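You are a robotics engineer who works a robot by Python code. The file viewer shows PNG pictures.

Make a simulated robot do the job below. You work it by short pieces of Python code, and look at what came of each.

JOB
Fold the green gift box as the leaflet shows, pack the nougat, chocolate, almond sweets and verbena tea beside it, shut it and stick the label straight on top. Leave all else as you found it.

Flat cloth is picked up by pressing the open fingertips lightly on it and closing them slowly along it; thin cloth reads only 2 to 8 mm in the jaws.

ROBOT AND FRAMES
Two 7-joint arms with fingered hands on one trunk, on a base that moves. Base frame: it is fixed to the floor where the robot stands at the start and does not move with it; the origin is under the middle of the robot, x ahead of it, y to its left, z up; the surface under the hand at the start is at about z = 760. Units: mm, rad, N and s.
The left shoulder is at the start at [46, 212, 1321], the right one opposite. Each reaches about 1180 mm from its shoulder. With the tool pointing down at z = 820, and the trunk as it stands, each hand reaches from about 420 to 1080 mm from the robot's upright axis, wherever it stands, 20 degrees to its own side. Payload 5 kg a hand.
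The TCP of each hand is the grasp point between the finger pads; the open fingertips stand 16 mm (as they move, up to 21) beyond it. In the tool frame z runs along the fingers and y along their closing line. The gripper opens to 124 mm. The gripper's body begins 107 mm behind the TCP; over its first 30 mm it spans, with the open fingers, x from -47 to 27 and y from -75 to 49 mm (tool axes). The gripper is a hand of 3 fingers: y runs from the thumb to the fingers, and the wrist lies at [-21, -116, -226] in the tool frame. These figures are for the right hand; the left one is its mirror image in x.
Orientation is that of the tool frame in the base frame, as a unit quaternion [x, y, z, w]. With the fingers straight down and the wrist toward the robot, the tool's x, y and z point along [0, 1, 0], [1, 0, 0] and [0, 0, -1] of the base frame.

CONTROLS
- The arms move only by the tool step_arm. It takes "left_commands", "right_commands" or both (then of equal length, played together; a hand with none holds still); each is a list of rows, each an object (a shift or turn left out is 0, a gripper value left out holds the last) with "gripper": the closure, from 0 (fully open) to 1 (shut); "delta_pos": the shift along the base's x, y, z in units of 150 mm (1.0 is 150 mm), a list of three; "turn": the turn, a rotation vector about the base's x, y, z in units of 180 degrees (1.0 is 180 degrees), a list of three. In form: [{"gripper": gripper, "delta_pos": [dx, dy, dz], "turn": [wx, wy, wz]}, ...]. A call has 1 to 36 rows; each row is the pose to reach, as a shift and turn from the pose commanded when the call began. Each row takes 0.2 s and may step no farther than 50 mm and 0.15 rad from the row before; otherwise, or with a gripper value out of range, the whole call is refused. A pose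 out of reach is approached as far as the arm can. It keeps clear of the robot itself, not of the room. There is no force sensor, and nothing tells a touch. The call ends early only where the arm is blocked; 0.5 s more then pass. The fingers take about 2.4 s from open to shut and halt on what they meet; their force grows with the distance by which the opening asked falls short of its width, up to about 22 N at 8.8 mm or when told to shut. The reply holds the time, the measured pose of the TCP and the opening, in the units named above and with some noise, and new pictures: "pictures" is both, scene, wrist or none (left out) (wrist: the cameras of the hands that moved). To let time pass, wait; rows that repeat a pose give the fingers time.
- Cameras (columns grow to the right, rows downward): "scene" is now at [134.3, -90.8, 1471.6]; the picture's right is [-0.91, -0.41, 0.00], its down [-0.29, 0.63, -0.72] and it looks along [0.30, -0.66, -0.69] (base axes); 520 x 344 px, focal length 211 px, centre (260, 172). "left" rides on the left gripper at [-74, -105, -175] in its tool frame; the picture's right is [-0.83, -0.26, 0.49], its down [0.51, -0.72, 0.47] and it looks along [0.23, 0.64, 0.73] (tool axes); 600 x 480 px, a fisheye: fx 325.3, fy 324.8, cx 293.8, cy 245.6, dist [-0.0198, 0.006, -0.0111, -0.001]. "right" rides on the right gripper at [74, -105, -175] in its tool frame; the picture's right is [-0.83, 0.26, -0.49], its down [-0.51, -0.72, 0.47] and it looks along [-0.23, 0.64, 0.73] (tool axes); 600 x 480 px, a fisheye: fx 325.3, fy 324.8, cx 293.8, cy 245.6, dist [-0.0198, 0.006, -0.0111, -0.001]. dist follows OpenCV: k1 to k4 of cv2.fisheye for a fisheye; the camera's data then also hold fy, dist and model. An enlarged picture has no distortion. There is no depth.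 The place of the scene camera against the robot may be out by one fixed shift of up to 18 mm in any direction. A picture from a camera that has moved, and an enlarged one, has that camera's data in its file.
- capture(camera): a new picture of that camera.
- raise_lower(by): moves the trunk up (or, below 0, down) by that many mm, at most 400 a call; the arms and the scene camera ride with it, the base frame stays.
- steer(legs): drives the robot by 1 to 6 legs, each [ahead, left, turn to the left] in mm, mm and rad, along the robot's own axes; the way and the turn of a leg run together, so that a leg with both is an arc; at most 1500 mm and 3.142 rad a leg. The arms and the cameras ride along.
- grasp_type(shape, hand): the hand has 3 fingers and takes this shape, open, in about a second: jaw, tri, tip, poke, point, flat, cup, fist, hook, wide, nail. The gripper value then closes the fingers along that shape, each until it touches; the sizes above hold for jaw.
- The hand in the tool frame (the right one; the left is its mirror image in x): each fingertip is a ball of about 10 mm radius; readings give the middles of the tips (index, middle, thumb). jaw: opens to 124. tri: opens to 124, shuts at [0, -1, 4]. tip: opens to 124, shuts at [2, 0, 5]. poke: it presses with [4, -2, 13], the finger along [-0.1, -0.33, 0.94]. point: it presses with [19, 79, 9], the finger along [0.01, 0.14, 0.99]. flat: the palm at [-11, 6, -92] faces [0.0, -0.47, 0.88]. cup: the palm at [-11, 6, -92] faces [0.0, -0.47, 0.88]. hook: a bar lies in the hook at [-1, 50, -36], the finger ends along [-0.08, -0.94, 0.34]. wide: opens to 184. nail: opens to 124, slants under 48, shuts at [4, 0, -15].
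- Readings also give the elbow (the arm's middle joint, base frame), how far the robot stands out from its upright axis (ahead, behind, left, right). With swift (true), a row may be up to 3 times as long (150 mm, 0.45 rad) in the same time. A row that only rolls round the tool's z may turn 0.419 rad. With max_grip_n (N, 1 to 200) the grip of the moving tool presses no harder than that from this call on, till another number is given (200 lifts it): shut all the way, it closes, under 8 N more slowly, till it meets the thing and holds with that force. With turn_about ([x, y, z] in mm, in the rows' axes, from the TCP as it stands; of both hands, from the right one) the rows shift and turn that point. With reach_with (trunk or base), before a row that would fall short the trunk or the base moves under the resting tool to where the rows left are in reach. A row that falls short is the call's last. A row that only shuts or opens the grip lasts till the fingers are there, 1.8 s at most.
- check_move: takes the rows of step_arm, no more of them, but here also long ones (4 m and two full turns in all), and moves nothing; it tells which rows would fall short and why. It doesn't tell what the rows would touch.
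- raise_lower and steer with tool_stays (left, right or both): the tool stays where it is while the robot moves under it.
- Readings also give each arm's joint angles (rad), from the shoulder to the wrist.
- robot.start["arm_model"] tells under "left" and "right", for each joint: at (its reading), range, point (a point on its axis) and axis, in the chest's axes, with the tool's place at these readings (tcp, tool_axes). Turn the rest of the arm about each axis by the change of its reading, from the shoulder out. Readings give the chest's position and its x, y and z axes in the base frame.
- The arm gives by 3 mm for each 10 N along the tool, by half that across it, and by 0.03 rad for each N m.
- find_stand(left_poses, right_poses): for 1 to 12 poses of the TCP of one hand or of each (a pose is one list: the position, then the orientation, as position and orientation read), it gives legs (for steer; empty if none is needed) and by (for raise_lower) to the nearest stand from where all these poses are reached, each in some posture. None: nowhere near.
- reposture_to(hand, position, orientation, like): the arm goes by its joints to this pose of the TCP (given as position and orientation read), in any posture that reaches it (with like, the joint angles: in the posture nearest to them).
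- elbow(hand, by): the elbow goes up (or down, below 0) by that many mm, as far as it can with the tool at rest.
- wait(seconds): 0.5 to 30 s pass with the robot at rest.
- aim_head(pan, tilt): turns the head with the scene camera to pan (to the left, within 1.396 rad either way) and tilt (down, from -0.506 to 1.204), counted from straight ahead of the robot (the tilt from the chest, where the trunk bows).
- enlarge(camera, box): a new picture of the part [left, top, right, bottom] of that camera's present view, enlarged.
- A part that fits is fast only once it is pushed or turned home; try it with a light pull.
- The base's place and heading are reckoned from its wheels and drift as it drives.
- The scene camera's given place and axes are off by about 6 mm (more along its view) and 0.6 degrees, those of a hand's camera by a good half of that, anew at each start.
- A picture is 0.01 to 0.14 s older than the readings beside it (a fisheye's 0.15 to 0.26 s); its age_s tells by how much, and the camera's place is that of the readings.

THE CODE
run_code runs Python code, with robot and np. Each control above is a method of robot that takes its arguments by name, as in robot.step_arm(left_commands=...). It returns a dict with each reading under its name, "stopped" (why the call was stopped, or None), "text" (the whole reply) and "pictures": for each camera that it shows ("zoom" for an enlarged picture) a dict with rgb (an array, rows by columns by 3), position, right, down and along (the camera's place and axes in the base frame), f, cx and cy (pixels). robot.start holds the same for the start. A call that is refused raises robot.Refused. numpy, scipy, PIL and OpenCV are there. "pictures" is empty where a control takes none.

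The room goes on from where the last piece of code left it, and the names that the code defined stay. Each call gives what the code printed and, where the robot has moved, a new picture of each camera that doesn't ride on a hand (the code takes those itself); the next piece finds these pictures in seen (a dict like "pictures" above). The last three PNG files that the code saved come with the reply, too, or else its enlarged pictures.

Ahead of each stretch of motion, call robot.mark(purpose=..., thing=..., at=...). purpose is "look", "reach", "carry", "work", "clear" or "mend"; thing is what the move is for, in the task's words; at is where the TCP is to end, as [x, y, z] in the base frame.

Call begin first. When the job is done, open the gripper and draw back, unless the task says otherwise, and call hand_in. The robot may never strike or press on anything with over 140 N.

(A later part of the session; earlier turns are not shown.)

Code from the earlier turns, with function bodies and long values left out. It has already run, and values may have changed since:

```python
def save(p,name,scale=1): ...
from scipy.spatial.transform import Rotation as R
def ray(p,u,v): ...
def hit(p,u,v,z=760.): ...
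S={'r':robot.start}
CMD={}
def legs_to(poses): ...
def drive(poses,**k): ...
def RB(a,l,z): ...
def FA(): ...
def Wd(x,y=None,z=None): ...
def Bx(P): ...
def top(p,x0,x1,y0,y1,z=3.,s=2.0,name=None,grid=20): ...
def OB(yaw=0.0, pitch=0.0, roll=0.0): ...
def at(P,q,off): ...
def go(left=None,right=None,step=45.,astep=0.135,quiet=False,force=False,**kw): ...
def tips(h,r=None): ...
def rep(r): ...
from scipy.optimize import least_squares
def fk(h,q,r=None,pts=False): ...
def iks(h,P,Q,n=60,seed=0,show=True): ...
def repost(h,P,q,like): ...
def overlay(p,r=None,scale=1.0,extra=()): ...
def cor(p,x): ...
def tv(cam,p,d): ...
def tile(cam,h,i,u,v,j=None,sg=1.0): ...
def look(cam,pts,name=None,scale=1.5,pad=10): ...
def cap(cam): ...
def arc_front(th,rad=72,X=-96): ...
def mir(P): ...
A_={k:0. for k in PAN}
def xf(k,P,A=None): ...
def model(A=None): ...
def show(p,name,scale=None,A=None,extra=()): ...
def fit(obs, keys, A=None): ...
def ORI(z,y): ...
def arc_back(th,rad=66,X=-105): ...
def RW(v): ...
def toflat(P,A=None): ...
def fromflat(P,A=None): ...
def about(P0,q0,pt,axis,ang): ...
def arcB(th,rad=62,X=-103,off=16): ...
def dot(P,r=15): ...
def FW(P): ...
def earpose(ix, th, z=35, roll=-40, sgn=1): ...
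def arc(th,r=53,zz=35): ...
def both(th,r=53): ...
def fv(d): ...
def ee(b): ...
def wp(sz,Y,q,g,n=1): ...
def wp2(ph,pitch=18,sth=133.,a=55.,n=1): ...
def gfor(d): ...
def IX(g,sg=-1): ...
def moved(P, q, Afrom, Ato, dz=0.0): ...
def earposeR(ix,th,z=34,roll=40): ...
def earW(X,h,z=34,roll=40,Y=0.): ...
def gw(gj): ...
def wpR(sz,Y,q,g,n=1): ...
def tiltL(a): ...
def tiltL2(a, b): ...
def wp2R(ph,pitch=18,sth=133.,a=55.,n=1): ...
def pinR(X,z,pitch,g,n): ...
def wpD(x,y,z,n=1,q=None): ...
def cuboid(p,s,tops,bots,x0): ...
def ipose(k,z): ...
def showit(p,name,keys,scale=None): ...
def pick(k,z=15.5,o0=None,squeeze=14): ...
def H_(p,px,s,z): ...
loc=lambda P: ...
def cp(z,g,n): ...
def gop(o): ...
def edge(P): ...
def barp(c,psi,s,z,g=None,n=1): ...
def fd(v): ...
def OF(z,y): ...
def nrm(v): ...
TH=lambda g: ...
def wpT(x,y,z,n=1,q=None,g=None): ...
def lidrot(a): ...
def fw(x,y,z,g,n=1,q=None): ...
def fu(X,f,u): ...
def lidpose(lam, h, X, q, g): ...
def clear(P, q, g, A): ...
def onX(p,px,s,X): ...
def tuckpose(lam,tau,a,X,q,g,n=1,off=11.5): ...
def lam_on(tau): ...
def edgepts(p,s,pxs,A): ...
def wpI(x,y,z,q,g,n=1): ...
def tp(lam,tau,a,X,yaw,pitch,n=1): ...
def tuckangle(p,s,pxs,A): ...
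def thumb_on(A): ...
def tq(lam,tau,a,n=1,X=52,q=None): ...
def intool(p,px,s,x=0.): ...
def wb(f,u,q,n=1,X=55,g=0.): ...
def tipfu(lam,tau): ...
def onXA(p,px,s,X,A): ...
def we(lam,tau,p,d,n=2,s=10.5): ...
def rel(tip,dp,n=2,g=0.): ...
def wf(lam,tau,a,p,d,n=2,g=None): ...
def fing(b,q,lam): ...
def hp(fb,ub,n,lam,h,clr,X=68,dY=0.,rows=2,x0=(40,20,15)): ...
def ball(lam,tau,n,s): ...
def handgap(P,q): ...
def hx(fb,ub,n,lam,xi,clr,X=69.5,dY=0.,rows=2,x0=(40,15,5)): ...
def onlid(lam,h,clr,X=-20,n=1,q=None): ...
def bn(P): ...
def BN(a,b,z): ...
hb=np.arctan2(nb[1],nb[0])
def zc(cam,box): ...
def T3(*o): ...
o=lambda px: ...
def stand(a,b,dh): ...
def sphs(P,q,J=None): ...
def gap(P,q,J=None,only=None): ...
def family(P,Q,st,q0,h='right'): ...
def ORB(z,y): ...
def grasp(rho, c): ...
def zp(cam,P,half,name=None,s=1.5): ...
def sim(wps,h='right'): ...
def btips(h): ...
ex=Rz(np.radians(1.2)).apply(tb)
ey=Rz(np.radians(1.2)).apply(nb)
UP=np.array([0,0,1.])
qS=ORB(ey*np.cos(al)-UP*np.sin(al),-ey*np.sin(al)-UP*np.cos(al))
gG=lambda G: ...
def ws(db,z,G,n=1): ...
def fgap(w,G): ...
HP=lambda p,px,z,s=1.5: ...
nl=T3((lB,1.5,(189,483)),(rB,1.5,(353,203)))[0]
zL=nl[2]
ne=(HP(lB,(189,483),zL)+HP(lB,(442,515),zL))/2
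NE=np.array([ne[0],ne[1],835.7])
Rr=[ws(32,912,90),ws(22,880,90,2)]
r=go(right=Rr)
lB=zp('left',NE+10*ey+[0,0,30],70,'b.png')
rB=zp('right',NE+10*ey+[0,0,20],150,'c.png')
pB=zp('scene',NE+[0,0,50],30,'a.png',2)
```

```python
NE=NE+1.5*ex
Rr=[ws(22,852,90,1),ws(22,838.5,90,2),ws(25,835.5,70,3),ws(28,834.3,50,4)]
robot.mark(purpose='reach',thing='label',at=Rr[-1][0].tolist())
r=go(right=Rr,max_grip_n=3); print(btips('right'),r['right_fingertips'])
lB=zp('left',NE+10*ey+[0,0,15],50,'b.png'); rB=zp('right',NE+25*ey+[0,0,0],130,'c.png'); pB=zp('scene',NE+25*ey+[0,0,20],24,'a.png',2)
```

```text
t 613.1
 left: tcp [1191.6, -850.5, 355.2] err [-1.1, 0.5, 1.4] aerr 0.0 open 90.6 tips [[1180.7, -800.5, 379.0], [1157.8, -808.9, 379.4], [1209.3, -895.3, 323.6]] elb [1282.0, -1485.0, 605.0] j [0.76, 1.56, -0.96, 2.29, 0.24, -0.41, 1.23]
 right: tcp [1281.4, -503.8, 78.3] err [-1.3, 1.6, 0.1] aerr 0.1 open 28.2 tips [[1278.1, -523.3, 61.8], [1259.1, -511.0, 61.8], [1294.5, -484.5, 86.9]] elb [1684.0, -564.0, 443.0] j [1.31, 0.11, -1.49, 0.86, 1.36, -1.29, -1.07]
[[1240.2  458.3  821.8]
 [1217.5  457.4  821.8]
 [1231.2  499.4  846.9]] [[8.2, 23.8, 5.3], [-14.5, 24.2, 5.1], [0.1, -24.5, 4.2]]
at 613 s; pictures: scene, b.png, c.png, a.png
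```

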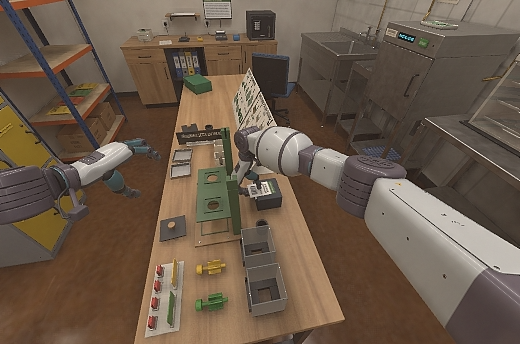

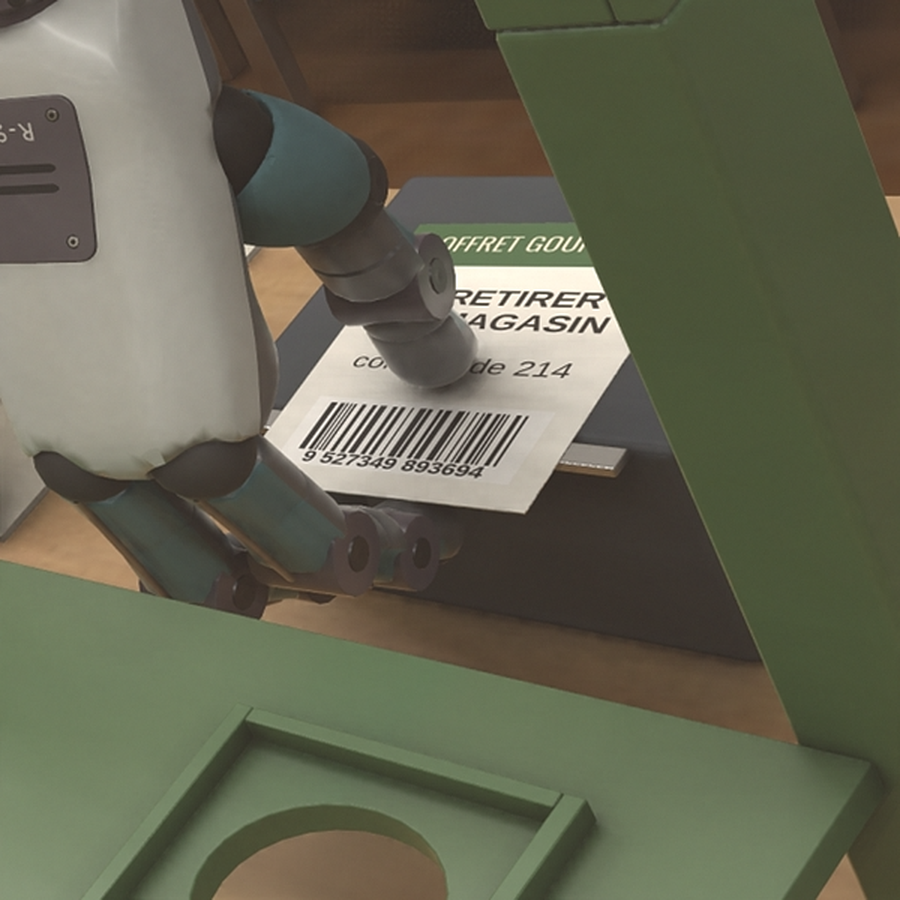

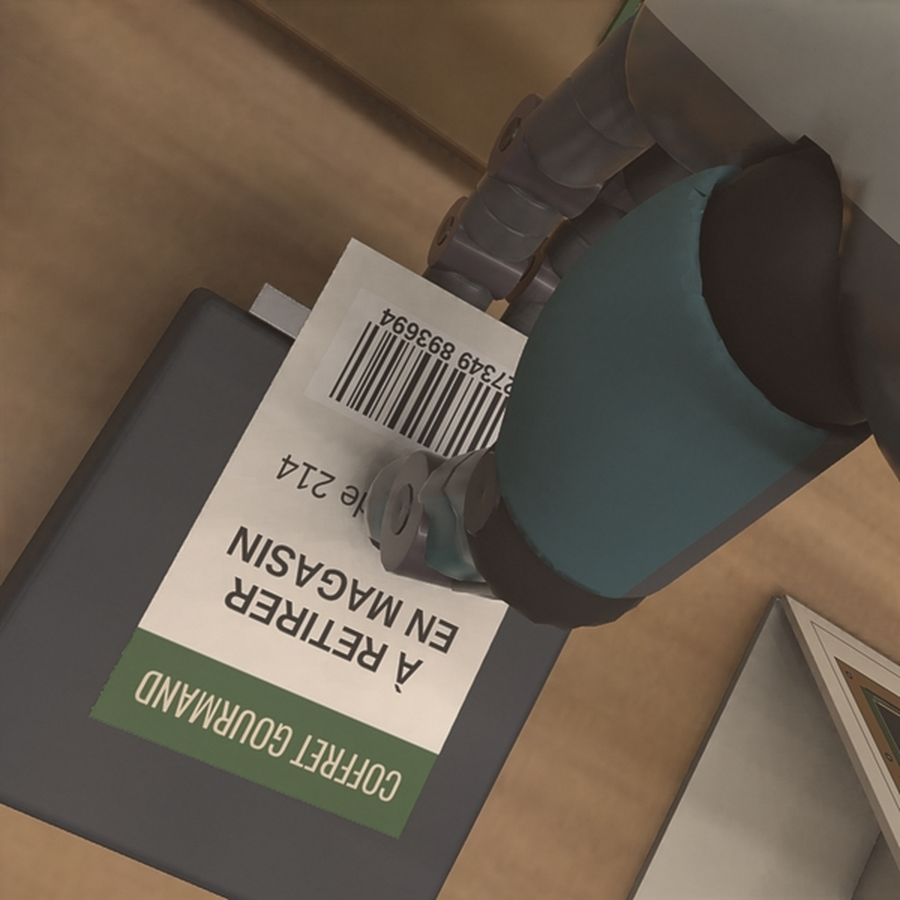

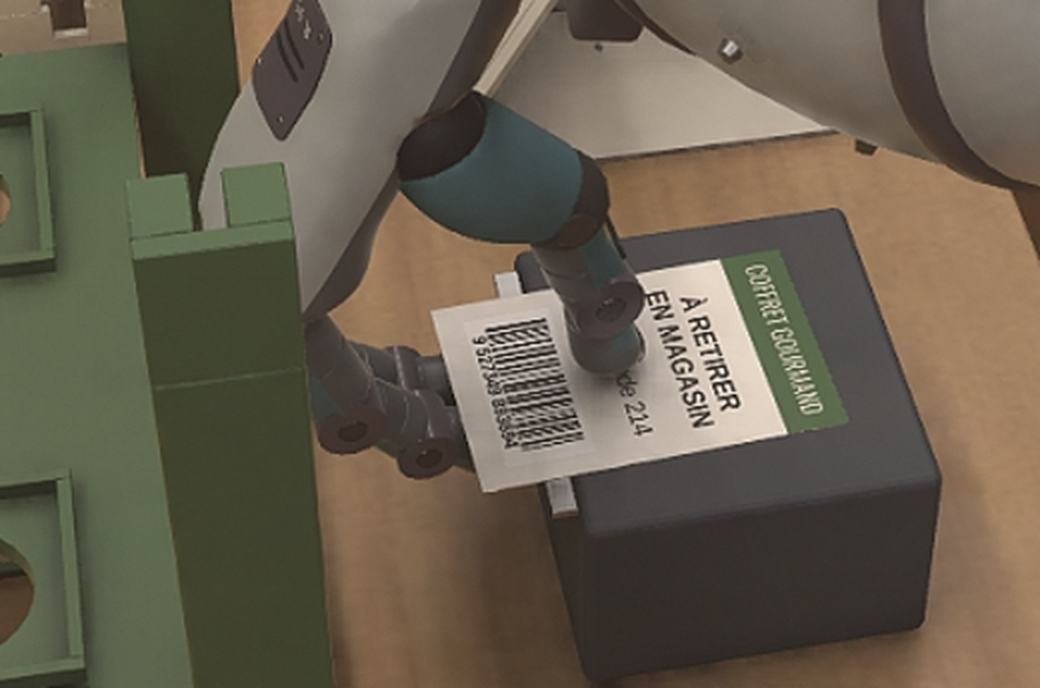

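```python
Rr=[ws(28,842,44,2),ws(28,852,37,2),ws(28.5,862,31.5,2),ws(29.5,872,27.5,2)]
robot.mark(purpose='carry',thing='label',at=ws(75,935,21)[0].tolist())
r=go(right=Rr,max_grip_n=3,quiet=True); print(btips('right'))
w=ws(33,884,21,3); r=go(right=[(w[0],qS,1.,3)],max_grip_n=4); print(btips('right'),r['right_fingertips'])
lB=zp('left',NE+40*ey+[0,0,35],55,'b.png'); rB=zp('right',NE+45*ey+[0,0,30],140,'c.png'); pB=zp('scene',NE+45*ey+[0,0,40],24,'a.png',2)
```

```text
[[1241.4  469.7  864.8]
 [1216.5  468.5  865.4]
 [1232.7  492.7  880.4]]
t 616.3
 left: tcp [1192.1, -849.4, 353.9] err [-0.6, 1.6, 0.1] aerr 0.0 open 90.6 tips [[1181.2, -799.4, 377.7], [1158.3, -807.8, 378.1], [1209.8, -894.2, 322.3]] elb [1282.0, -1485.0, 605.0] j [0.76, 1.57, -0.96, 2.29, 0.24, -0.41, 1.23]
 right: tcp [1283.8, -499.7, 127.7] err [-1.7, 1.4, -0.2] aerr 0.1 open 0.1 tips [[1287.4, -509.6, 118.4], [1266.8, -495.8, 118.1], [1289.8, -490.1, 129.5]] elb [1693.0, -543.0, 465.0] j [1.37, 0.15, -1.49, 0.95, 1.39, -1.34, -1.03]
[[1239.9  474.8  878.4]
 [1215.1  474.2  878.1]
 [1230.6  492.1  889.5]] [[8.5, 10.0, 5.0], [-16.3, 10.2, 5.2], [-0.4, -10.7, 4.1]]
at 616 s; pictures: scene, b.png, c.png, a.png
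```

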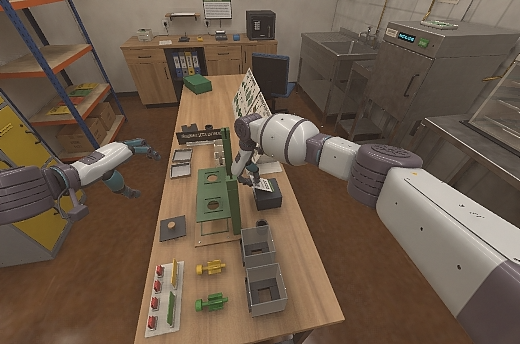

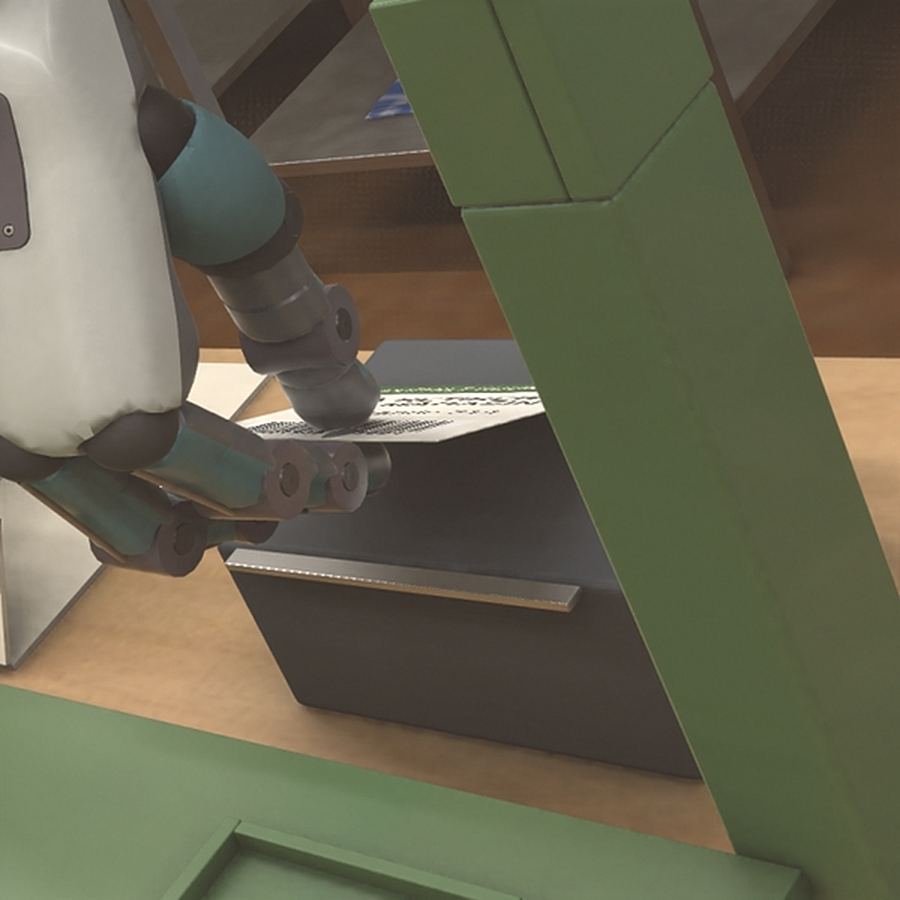

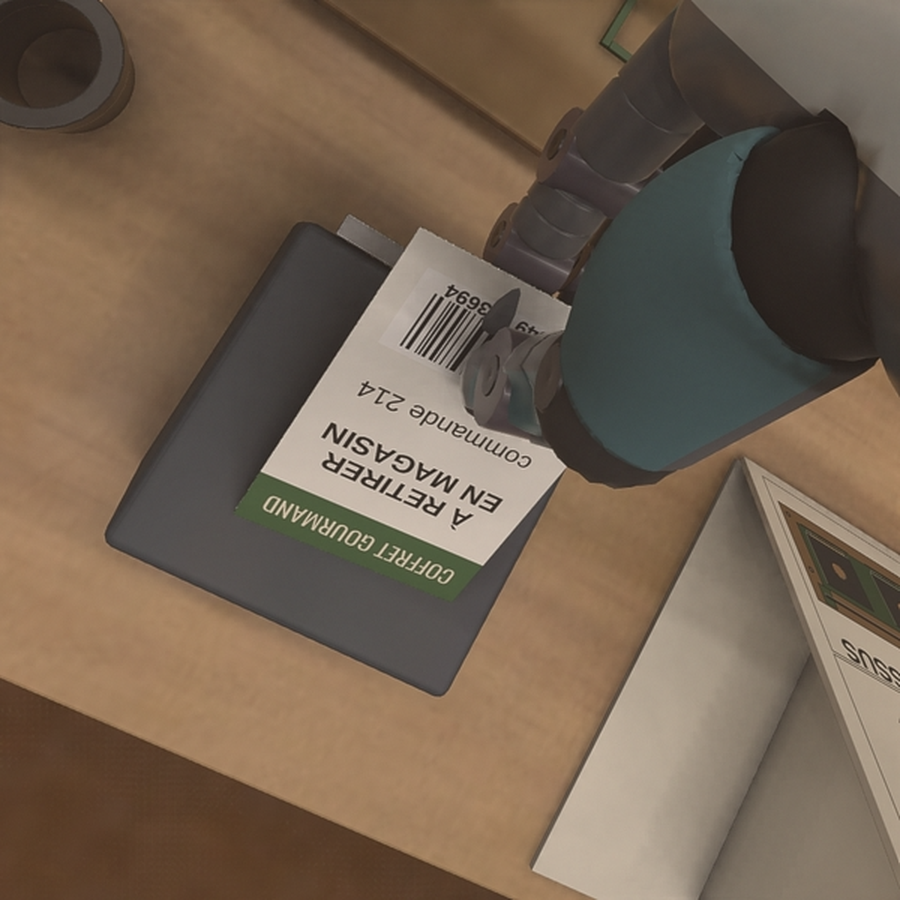

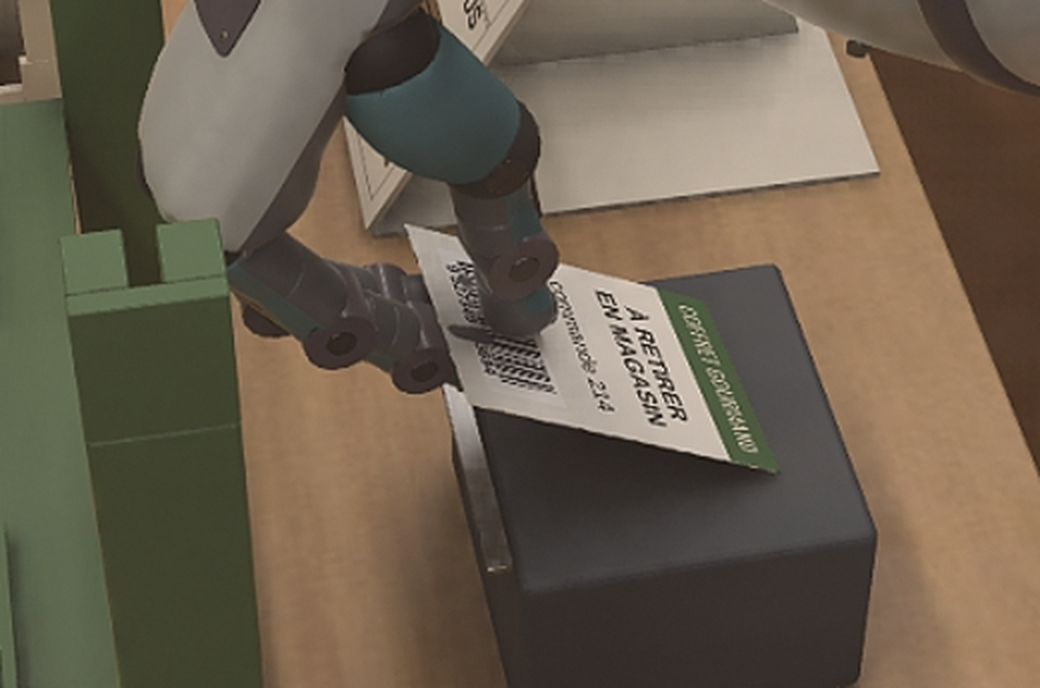

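```python
Rr=[(ws(db,z,21)[0],qS,1.,n) for db,z,n in ((40,895,1),(50,907,1),(60,920,1),(68,945,2),(75,1000,2))]
robot.mark(purpose='carry',thing='label',at=Rr[-1][0].tolist())
r=go(right=Rr,max_grip_n=6); print(btips('right'),r['right_fingertips'])
Pt=np.array(r['right_position'])+qS.apply([0,0,40])
lB=zp('left',Pt,70,'b.png'); rB=zp('right',Pt,130,'c.png'); pB=zp('scene',Pt,28,'a.png',2)
```

```text
t 618.2
 left: tcp [1192.4, -850.8, 353.4] err [-0.3, 0.2, -0.4] aerr 0.2 open 90.6 tips [[1181.5, -800.7, 377.0], [1158.6, -809.1, 377.3], [1210.2, -895.7, 322.0]] elb [1282.0, -1485.0, 605.0] j [0.76, 1.56, -0.96, 2.29, 0.24, -0.41, 1.23]
 right: tcp [1308.7, -467.0, 242.5] err [-0.2, -0.7, -1.4] aerr 0.2 open 0.1 tips [[1313.5, -474.9, 234.8], [1293.6, -463.4, 235.0], [1314.5, -458.7, 245.0]] elb [1727.0, -502.0, 516.0] j [1.48, 0.26, -1.44, 1.1, 1.45, -1.47, -0.99]
[[1241.3  518.2  994.8]
 [1218.4  516.1  995. ]
 [1232.8  532.  1005. ]] [[8.4, 7.2, 4.7], [-14.5, 8.5, 3.8], [0.2, -10.0, 2.9]]
at 618 s; pictures: scene, b.png, c.png, a.png
```

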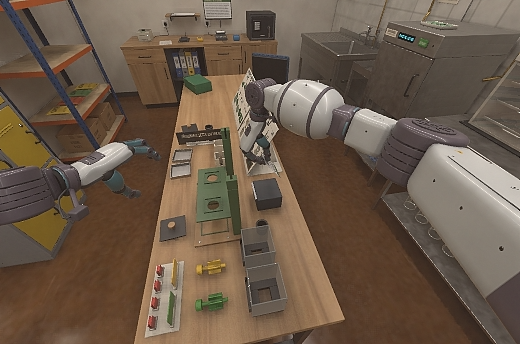

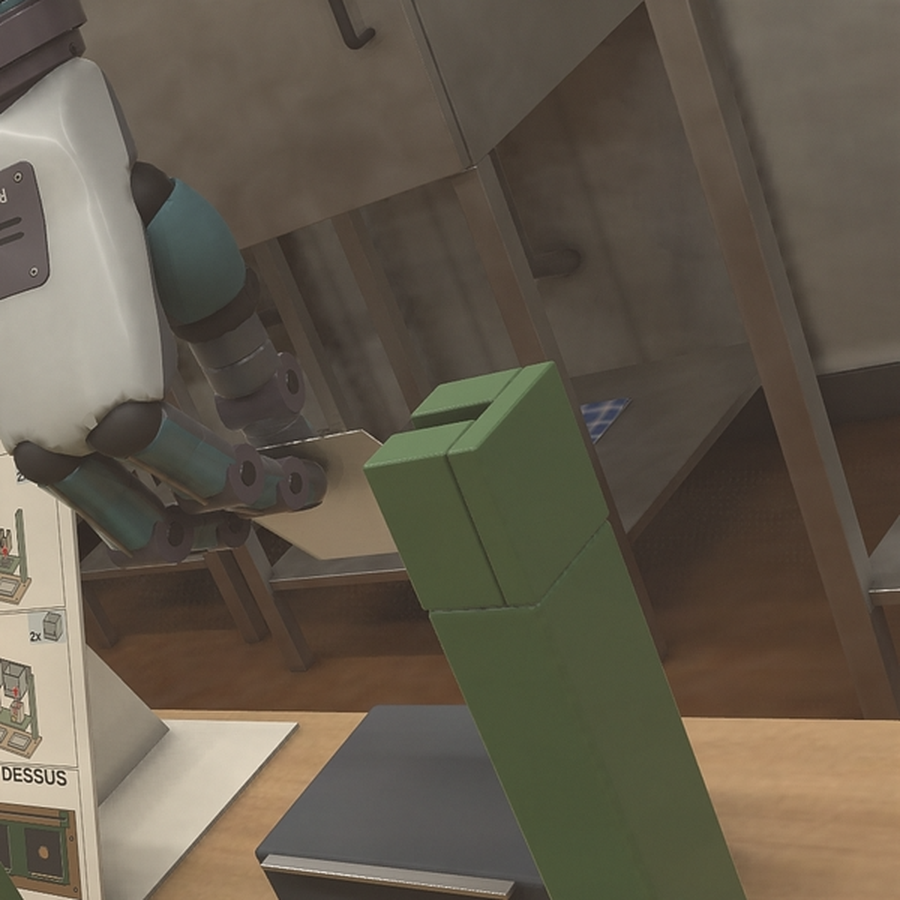

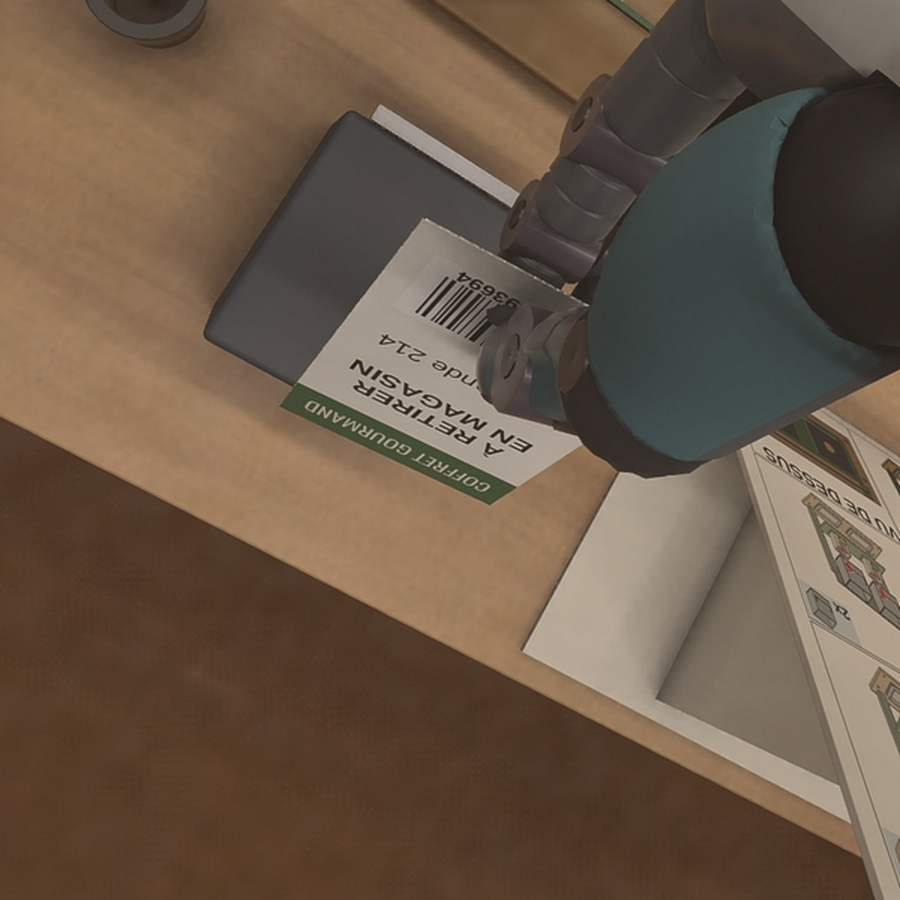

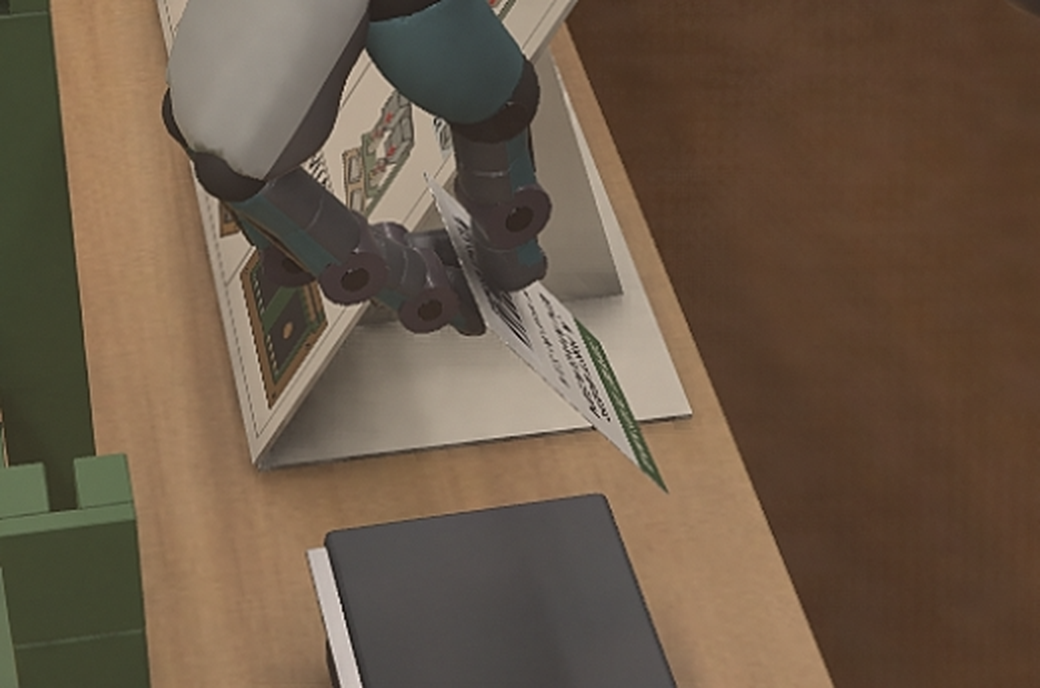

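```python
LW,LL=75.6,113.8
LCN={'nearL':(-LW/2,0,0),'nearR':(LW/2,0,0),'farL':(-LW/2,LL,0),'farR':(LW/2,LL,0)}
def fitlabel(obs,x0):
    Pr=np.array(S['r']['right_position']); qr=R.from_quat(S['r']['right_orientation'])
    def f(x):
        o=[]
        for p,s,px,k in obs:
            d=ray(p,(px[0]+.5)/s-.5,(px[1]+.5)/s-.5); w=Pr+qr.apply(x[:3]+R.from_rotvec(x[3:]).apply(LCN[k]))-p['position']; o+=list(w-d*(w@d))
        return np.array(o)
    s=least_squares(f,x0); Rl=R.from_rotvec(s.x[3:])
    print('near mid',s.x[:3].round(1),'width axis',Rl.apply([1,0,0]).round(3),'length axis',Rl.apply([0,1,0]).round(3),'res',np.linalg.norm(s.fun.reshape(-1,3),axis=1).round(1)); return s.x
x0=np.r_[0,0,-15,R.from_matrix(np.array([[1,0,0],[0,0,1],[0,-1,0]]).T).as_rotvec()]
LX=fitlabel([(rB,1.5,(424,218),'nearR'),(rB,1.5,(279,406),'farR'),(rB,1.5,(491,505),'farL'),(pB,2,(425,173),'nearL'),(pB,2,(498,338),'nearR'),(pB,2,(668,492),'farR'),(pB,2,(578,318),'farL'),(lB,1.5,(362,430),'nearR'),(lB,1.5,(320,559),'farL')],x0)
LXr=fitlabel([(rB,1.5,(424,218),'nearR'),(rB,1.5,(279,406),'farR'),(rB,1.5,(491,505),'farL'),(lB,1.5,(362,430),'nearR'),(lB,1.5,(320,559),'farL')],x0)
ref=rB
# placing pose: label tilted psi, far edge on the lid (old box coordinates)
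def lay(psi,lift=0.,X=20.,Yfar=56.9,A=None,Lx=None):
    Lx=LXr if Lx is None else Lx; A=A or A_; p=np.radians(psi)
    fx=lambda v: Wd(fromflat(v,A))-Wd(fromflat([0,0,0],A))
    Rw=R.from_matrix(np.array([fx([1,0,0]),fx([0,np.cos(p),-np.sin(p)]),fx([0,np.sin(p),np.cos(p)])]).T); q=Rw*R.from_rotvec(Lx[3:]).inv()
    near=Wd(fromflat([X,Yfar,ZLID+lift],A))-Rw.apply([0,LL,0]); return near-q.apply(Lx[:3]),q
ZLID=83.5
Pp,qp=lay(26); print(toflat(Bx(Pp)).round(1),[toflat(Bx(Pp+qp.apply(o))).round() for o in ([8,9,4.5],[8,22,-11],[8,39,-42],[8,41,-98],[-21,-116,-226],[74,-105,-175])])
for a,b,dh in ((235,-365,0.615),(150,-450,0.45),(-50,-520,0.3),(-200,-560,0.1),(300,-450,0.8)):
    print(' stand',a,b,dh)
    for x,e,J in family(Pp,qp,stand(a,b,dh),[0.6,0.3,-0.6,1.6,-1.5,1.0,-1.0])[:3]+family(Pp,qp,stand(a,b,dh),[0.6,0.3,-1.0,1.6,1.9,-1.0,-1.5])[:3]:
        print('   ',x.round(2),round(e),bn(J[3]).round())
```

```text
near mid [  6.4   3.5 -18.2] width axis [ 0.996 -0.003  0.086] length axis [-0.086 -0.097  0.992] res [2.8 2.1 3.  2.  3.2 1.3 8.5 2.5 3. ]
near mid [  3.6   3.1 -17.1] width axis [0.999 0.001 0.048] length axis [-0.048 -0.106  0.993] res [0.2 0.1 0.3 0.2 0.2]
[ 17.2 -29.1 126.8] [array([ 25., -30., 117.]), array([ 25., -50., 114.]), array([ 23., -86., 116.]), array([  21., -134.,  144.]), array([ -15., -158.,  344.]), array([  83., -124.,  311.])]
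 stand 235 -365 0.615
    [ 1.05  0.29 -1.39  1.71 -2.55  1.63  1.49] 0 [ 277.  129. 1100.]
    [ 1.24  0.3  -1.62  1.71 -2.39  1.51  1.65] 0 [ 258.  166. 1170.]
    [ 1.42  0.27 -1.84  1.71 -2.26  1.37  1.78] 0 [ 231.  184. 1240.]
    [ 1.05  0.29 -1.39  1.71  0.59 -1.63 -1.65] 0 [ 277.  129. 1100.]
    [ 1.24  0.3  -1.62  1.71  0.75 -1.51 -1.49] 0 [ 258.  166. 1170.]
    [ 1.42  0.27 -1.84  1.71  0.88 -1.37 -1.36] 0 [ 231.  184. 1240.]
 stand 150 -450 0.45
    [ 1.04  0.34 -1.36  1.72 -2.54  1.55  1.29] 0 [ 297.   34. 1100.]
    [ 1.24  0.36 -1.59  1.72 -2.4   1.43  1.44] 0 [ 286.   74. 1170.]
    [ 1.42  0.33 -1.82  1.72 -2.28  1.29  1.58] 0 [ 264.   98. 1240.]
    [ 1.04  0.34 -1.36  1.72  0.6  -1.55 -1.85] 0 [ 297.   34. 1100.]
    [ 1.23  0.36 -1.59  1.72  0.74 -1.43 -1.7 ] 0 [ 286.   74. 1170.]
    [ 1.42  0.33 -1.82  1.72  0.86 -1.29 -1.56] 0 [ 264.   98. 1240.]
 stand -50 -520 0.3
    [ 0.94  0.59 -1.24  1.88 -2.52  1.46  1.03] 0 [ 292.  -88. 1100.]
    [ 1.16  0.62 -1.51  1.88 -2.41  1.33  1.18] 0 [ 293.  -45. 1170.]
    [ 1.38  0.61 -1.78  1.88 -2.33  1.2   1.33] 0 [ 278.  -12. 1240.]
    [ 0.94  0.59 -1.24  1.88  0.63 -1.46 -2.11] 0 [ 292.  -88. 1100.]
    [ 1.16  0.62 -1.51  1.88  0.73 -1.34 -1.96] 0 [ 293.  -45. 1170.]
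    [ 1.38  0.61 -1.78  1.88  0.81 -1.2  -1.82] 0 [ 278.  -12. 1240.]
 stand -200 -560 0.1
    [ 0.91  0.64 -1.15  1.84 -2.45  1.37  0.72] 0 [ 245. -221. 1100.]
    [ 1.13  0.69 -1.44  1.84 -2.35  1.23  0.87] 0 [ 259. -180. 1170.]
    [ 1.36  0.69 -1.73  1.84 -2.28  1.09  1.01] 0 [ 255. -146. 1240.]
    [ 0.91  0.64 -1.15  1.84  0.7  -1.37 -2.42] 0 [ 245. -221. 1100.]
    [ 1.13  0.69 -1.44  1.84  0.79 -1.23 -2.27] 0 [ 259. -180. 1170.]
    [ 1.36  0.69 -1.73  1.84  0.87 -1.09 -2.13] 0 [ 255. -146. 1240.]
 stand 300 -450 0.8
    [ 1.02  0.38 -1.18  1.54 -2.56  1.58  1.35] 0 [ 293.   65. 1100.]
    [ 1.21  0.43 -1.47  1.54 -2.38  1.45  1.51] 0 [ 280.  104. 1170.]
    [ 1.4   0.42 -1.74  1.54 -2.22  1.31  1.64] 0 [ 257.  123. 1240.]
    [ 1.02  0.38 -1.18  1.54  0.58 -1.58 -1.79] 0 [ 293.   65. 1100.]
    [ 1.21  0.43 -1.47  1.54  0.76 -1.45 -1.63] 0 [ 280.  104. 1170.]
    [ 1.4   0.42 -1.74  1.54  0.92 -1.31 -1.5 ] 0 [ 257.  123. 1240.]
at 618 s; pictures: none, as the robot has not moved
```

```python
ps0=cap('scene'); print('box',bn(hit(ps0,197.5,83,843)),'edge',[bn(hit(ps0,u,v,761)) for u,v in ((136,333),(182,95))])
hd=S['r']['robot x, y, heading'][2]; fwd=np.array([np.cos(hd),np.sin(hd),0]); a_=np.radians(38)
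qC=ORB(fwd*np.cos(a_)-UP*np.sin(a_),-fwd*np.sin(a_)-UP*np.cos(a_))
PC=RB(640,-170,1160)
mid=R.from_rotvec((qC*qS.inv()).as_rotvec()*0.35)*qS
Rr=[(BN(1290,570,1090),mid,1.),(PC,qC,1.)]
print(bn(PC),np.degrees((qC*qS.inv()).magnitude())); sim(Rr)
robot.mark(purpose='carry',thing='label',at=Pp.tolist())
r=go(right=Rr,astep=0.11)
Pt=np.array(r['right_position'])+qC.apply([0,0,40]); rB=zp('right',Pt,130,'c.png')
```

```text
box [-79.5 234.5 843. ] edge [array([1643.4,   35.2,  761. ]), array([-55.8,  86.1, 761. ])]
[1391.9  637.  1160. ] 79.3770955631214
{'postR': (84, 'hand6'), 'postL': (111, 'hand6'), 'plate': (142, 'hand4'), 'bins': (178, 'hand0'), 'cup': (199, 'hand0')} [ 1.66  0.84 -1.49  2.06  1.32 -1.53 -1.93] [1759.  946. 1366.]
t 621.5
 left: tcp [1191.9, -850.6, 353.8] err [-0.7, 0.4, 0.0] aerr 0.2 open 90.6 tips [[1181.0, -800.5, 377.4], [1158.1, -809.0, 377.8], [1209.8, -895.4, 322.4]] elb [1283.0, -1480.0, 606.0] j [0.77, 1.57, -0.96, 2.3, 0.24, -0.41, 1.23]
 right: tcp [1503.0, -463.0, 400.5] err [-2.1, 1.3, 0.5] aerr 0.3 open 0.1 tips [[1509.7, -457.8, 392.0], [1492.9, -474.1, 390.6], [1497.4, -456.7, 406.6]] elb [1981.0, -424.0, 608.0] j [1.67, 0.84, -1.5, 2.06, 1.33, -1.53, -1.93]
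at 621 s; pictures: scene, c.png
```

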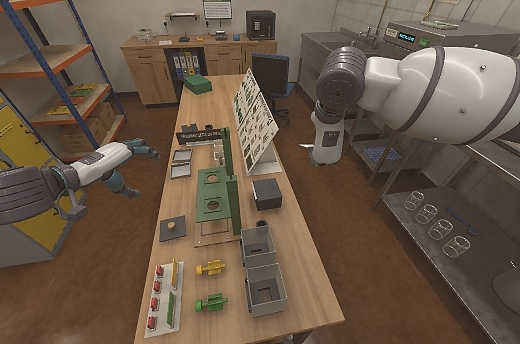

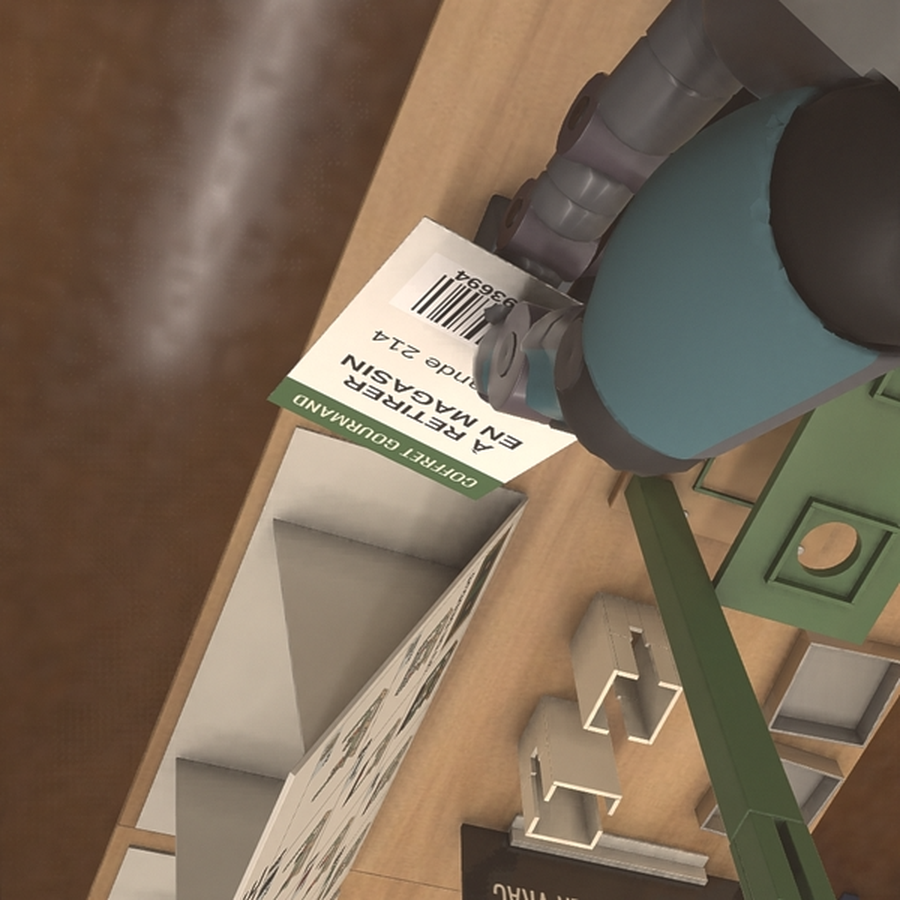

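```python
robot.mark(purpose='carry',thing='label',at=Pp.tolist())
r=drive([(BN(2040,-140,0)[:2],hb+0.95),(BN(1800,-440,0)[:2],hb+0.35),(BN(950,-450,0)[:2],hb+0.15),(BN(230,-370,0)[:2],hb+0.42)]); S['r']=r
print(bn([*r['robot x, y, heading'][:2],0]),(r['robot x, y, heading'][2]-hb)%(2*np.pi))
qn=R.from_quat(r['right_orientation']); Pt=np.array(r['right_position'])+qn.apply([0,0,40]); rB=zp('right',Pt,130,'c.png')
ps0=cap('scene'); save(ps0,'a.png',2); save(cap('left'),'b.png',1.5)
```

```text
[[-247.145, 416.344, -0.411], [-94.999, 378.265, -0.6], [200.939, 827.428, -0.2], [280.056, 670.499, 0.27]]
t=642.9 stopped=None
 left: [623.7, -1219.7, 1113.8] q[-0.575, 0.776, 0.208, -0.155] open 90.6 elbow [1172.2, -1548.6, 1364.6] j [0.766, 1.567, -0.958, 2.295, 0.239, -0.408, 1.234]
 right: [517.5, -734.6, 1160.4] q[0.614, 0.657, -0.319, -0.299] open 0.1 elbow [783.0, -335.7, 1367.7] j [1.67, 0.836, -1.501, 2.056, 1.332, -1.532, -1.93]
base [1169.1, -853.8, -3.079] [1404. -352.    0.] [670.0, 260.0, 772.0, 621.0]
[ 184.  -364.4    0. ] 0.4195942872374916
at 643 s; pictures: scene, c.png, a.png, b.png
```

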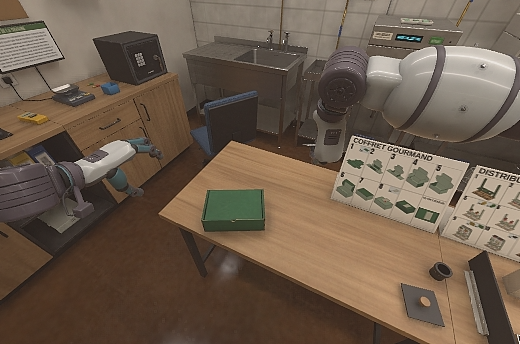

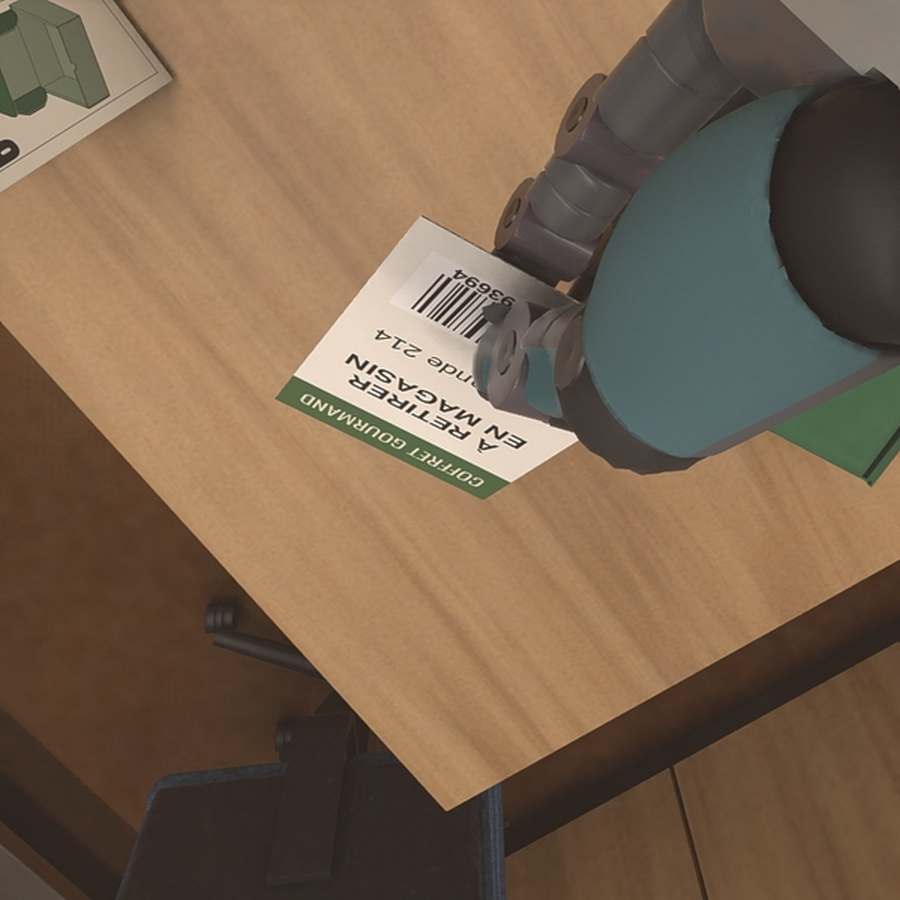

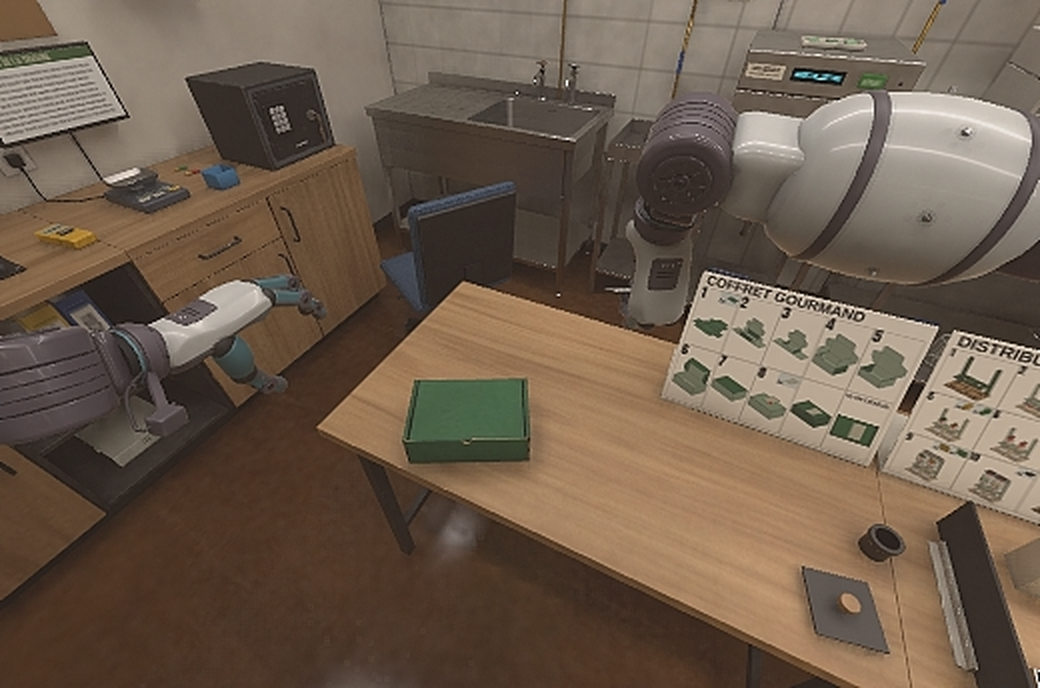

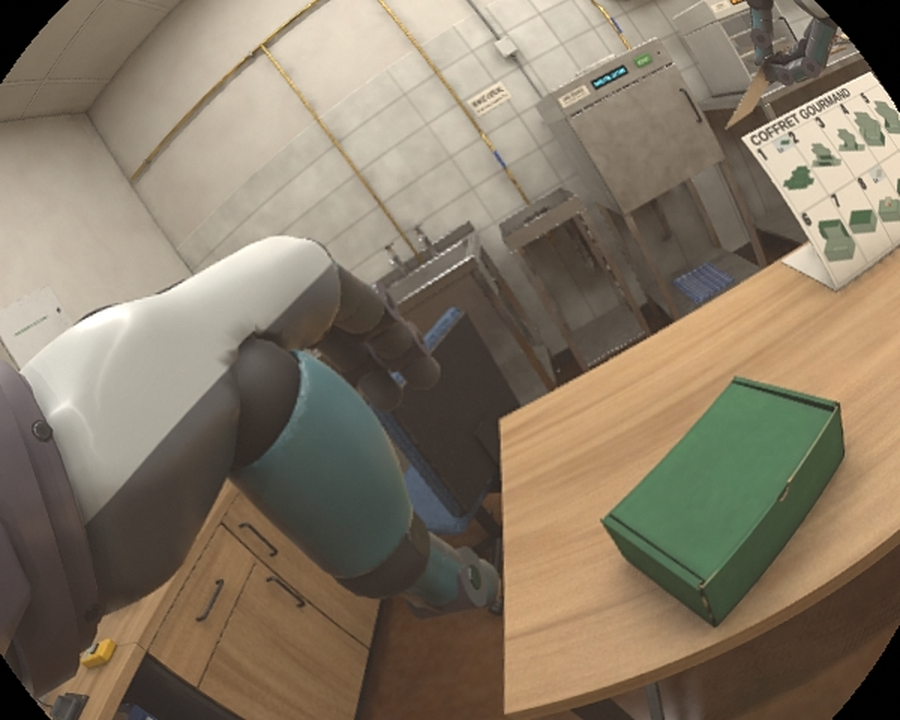

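```python
zs=zc('scene',[196,180,272,238]); save(zs,'a.png',2)
zl=zc('left',[395,243,572,425]); save(zl,'b.png',1.5)
zl2=zp('left',Pt,45,'c.png')
```

```text
at 643 s; pictures: a.png, b.png, c.png
```

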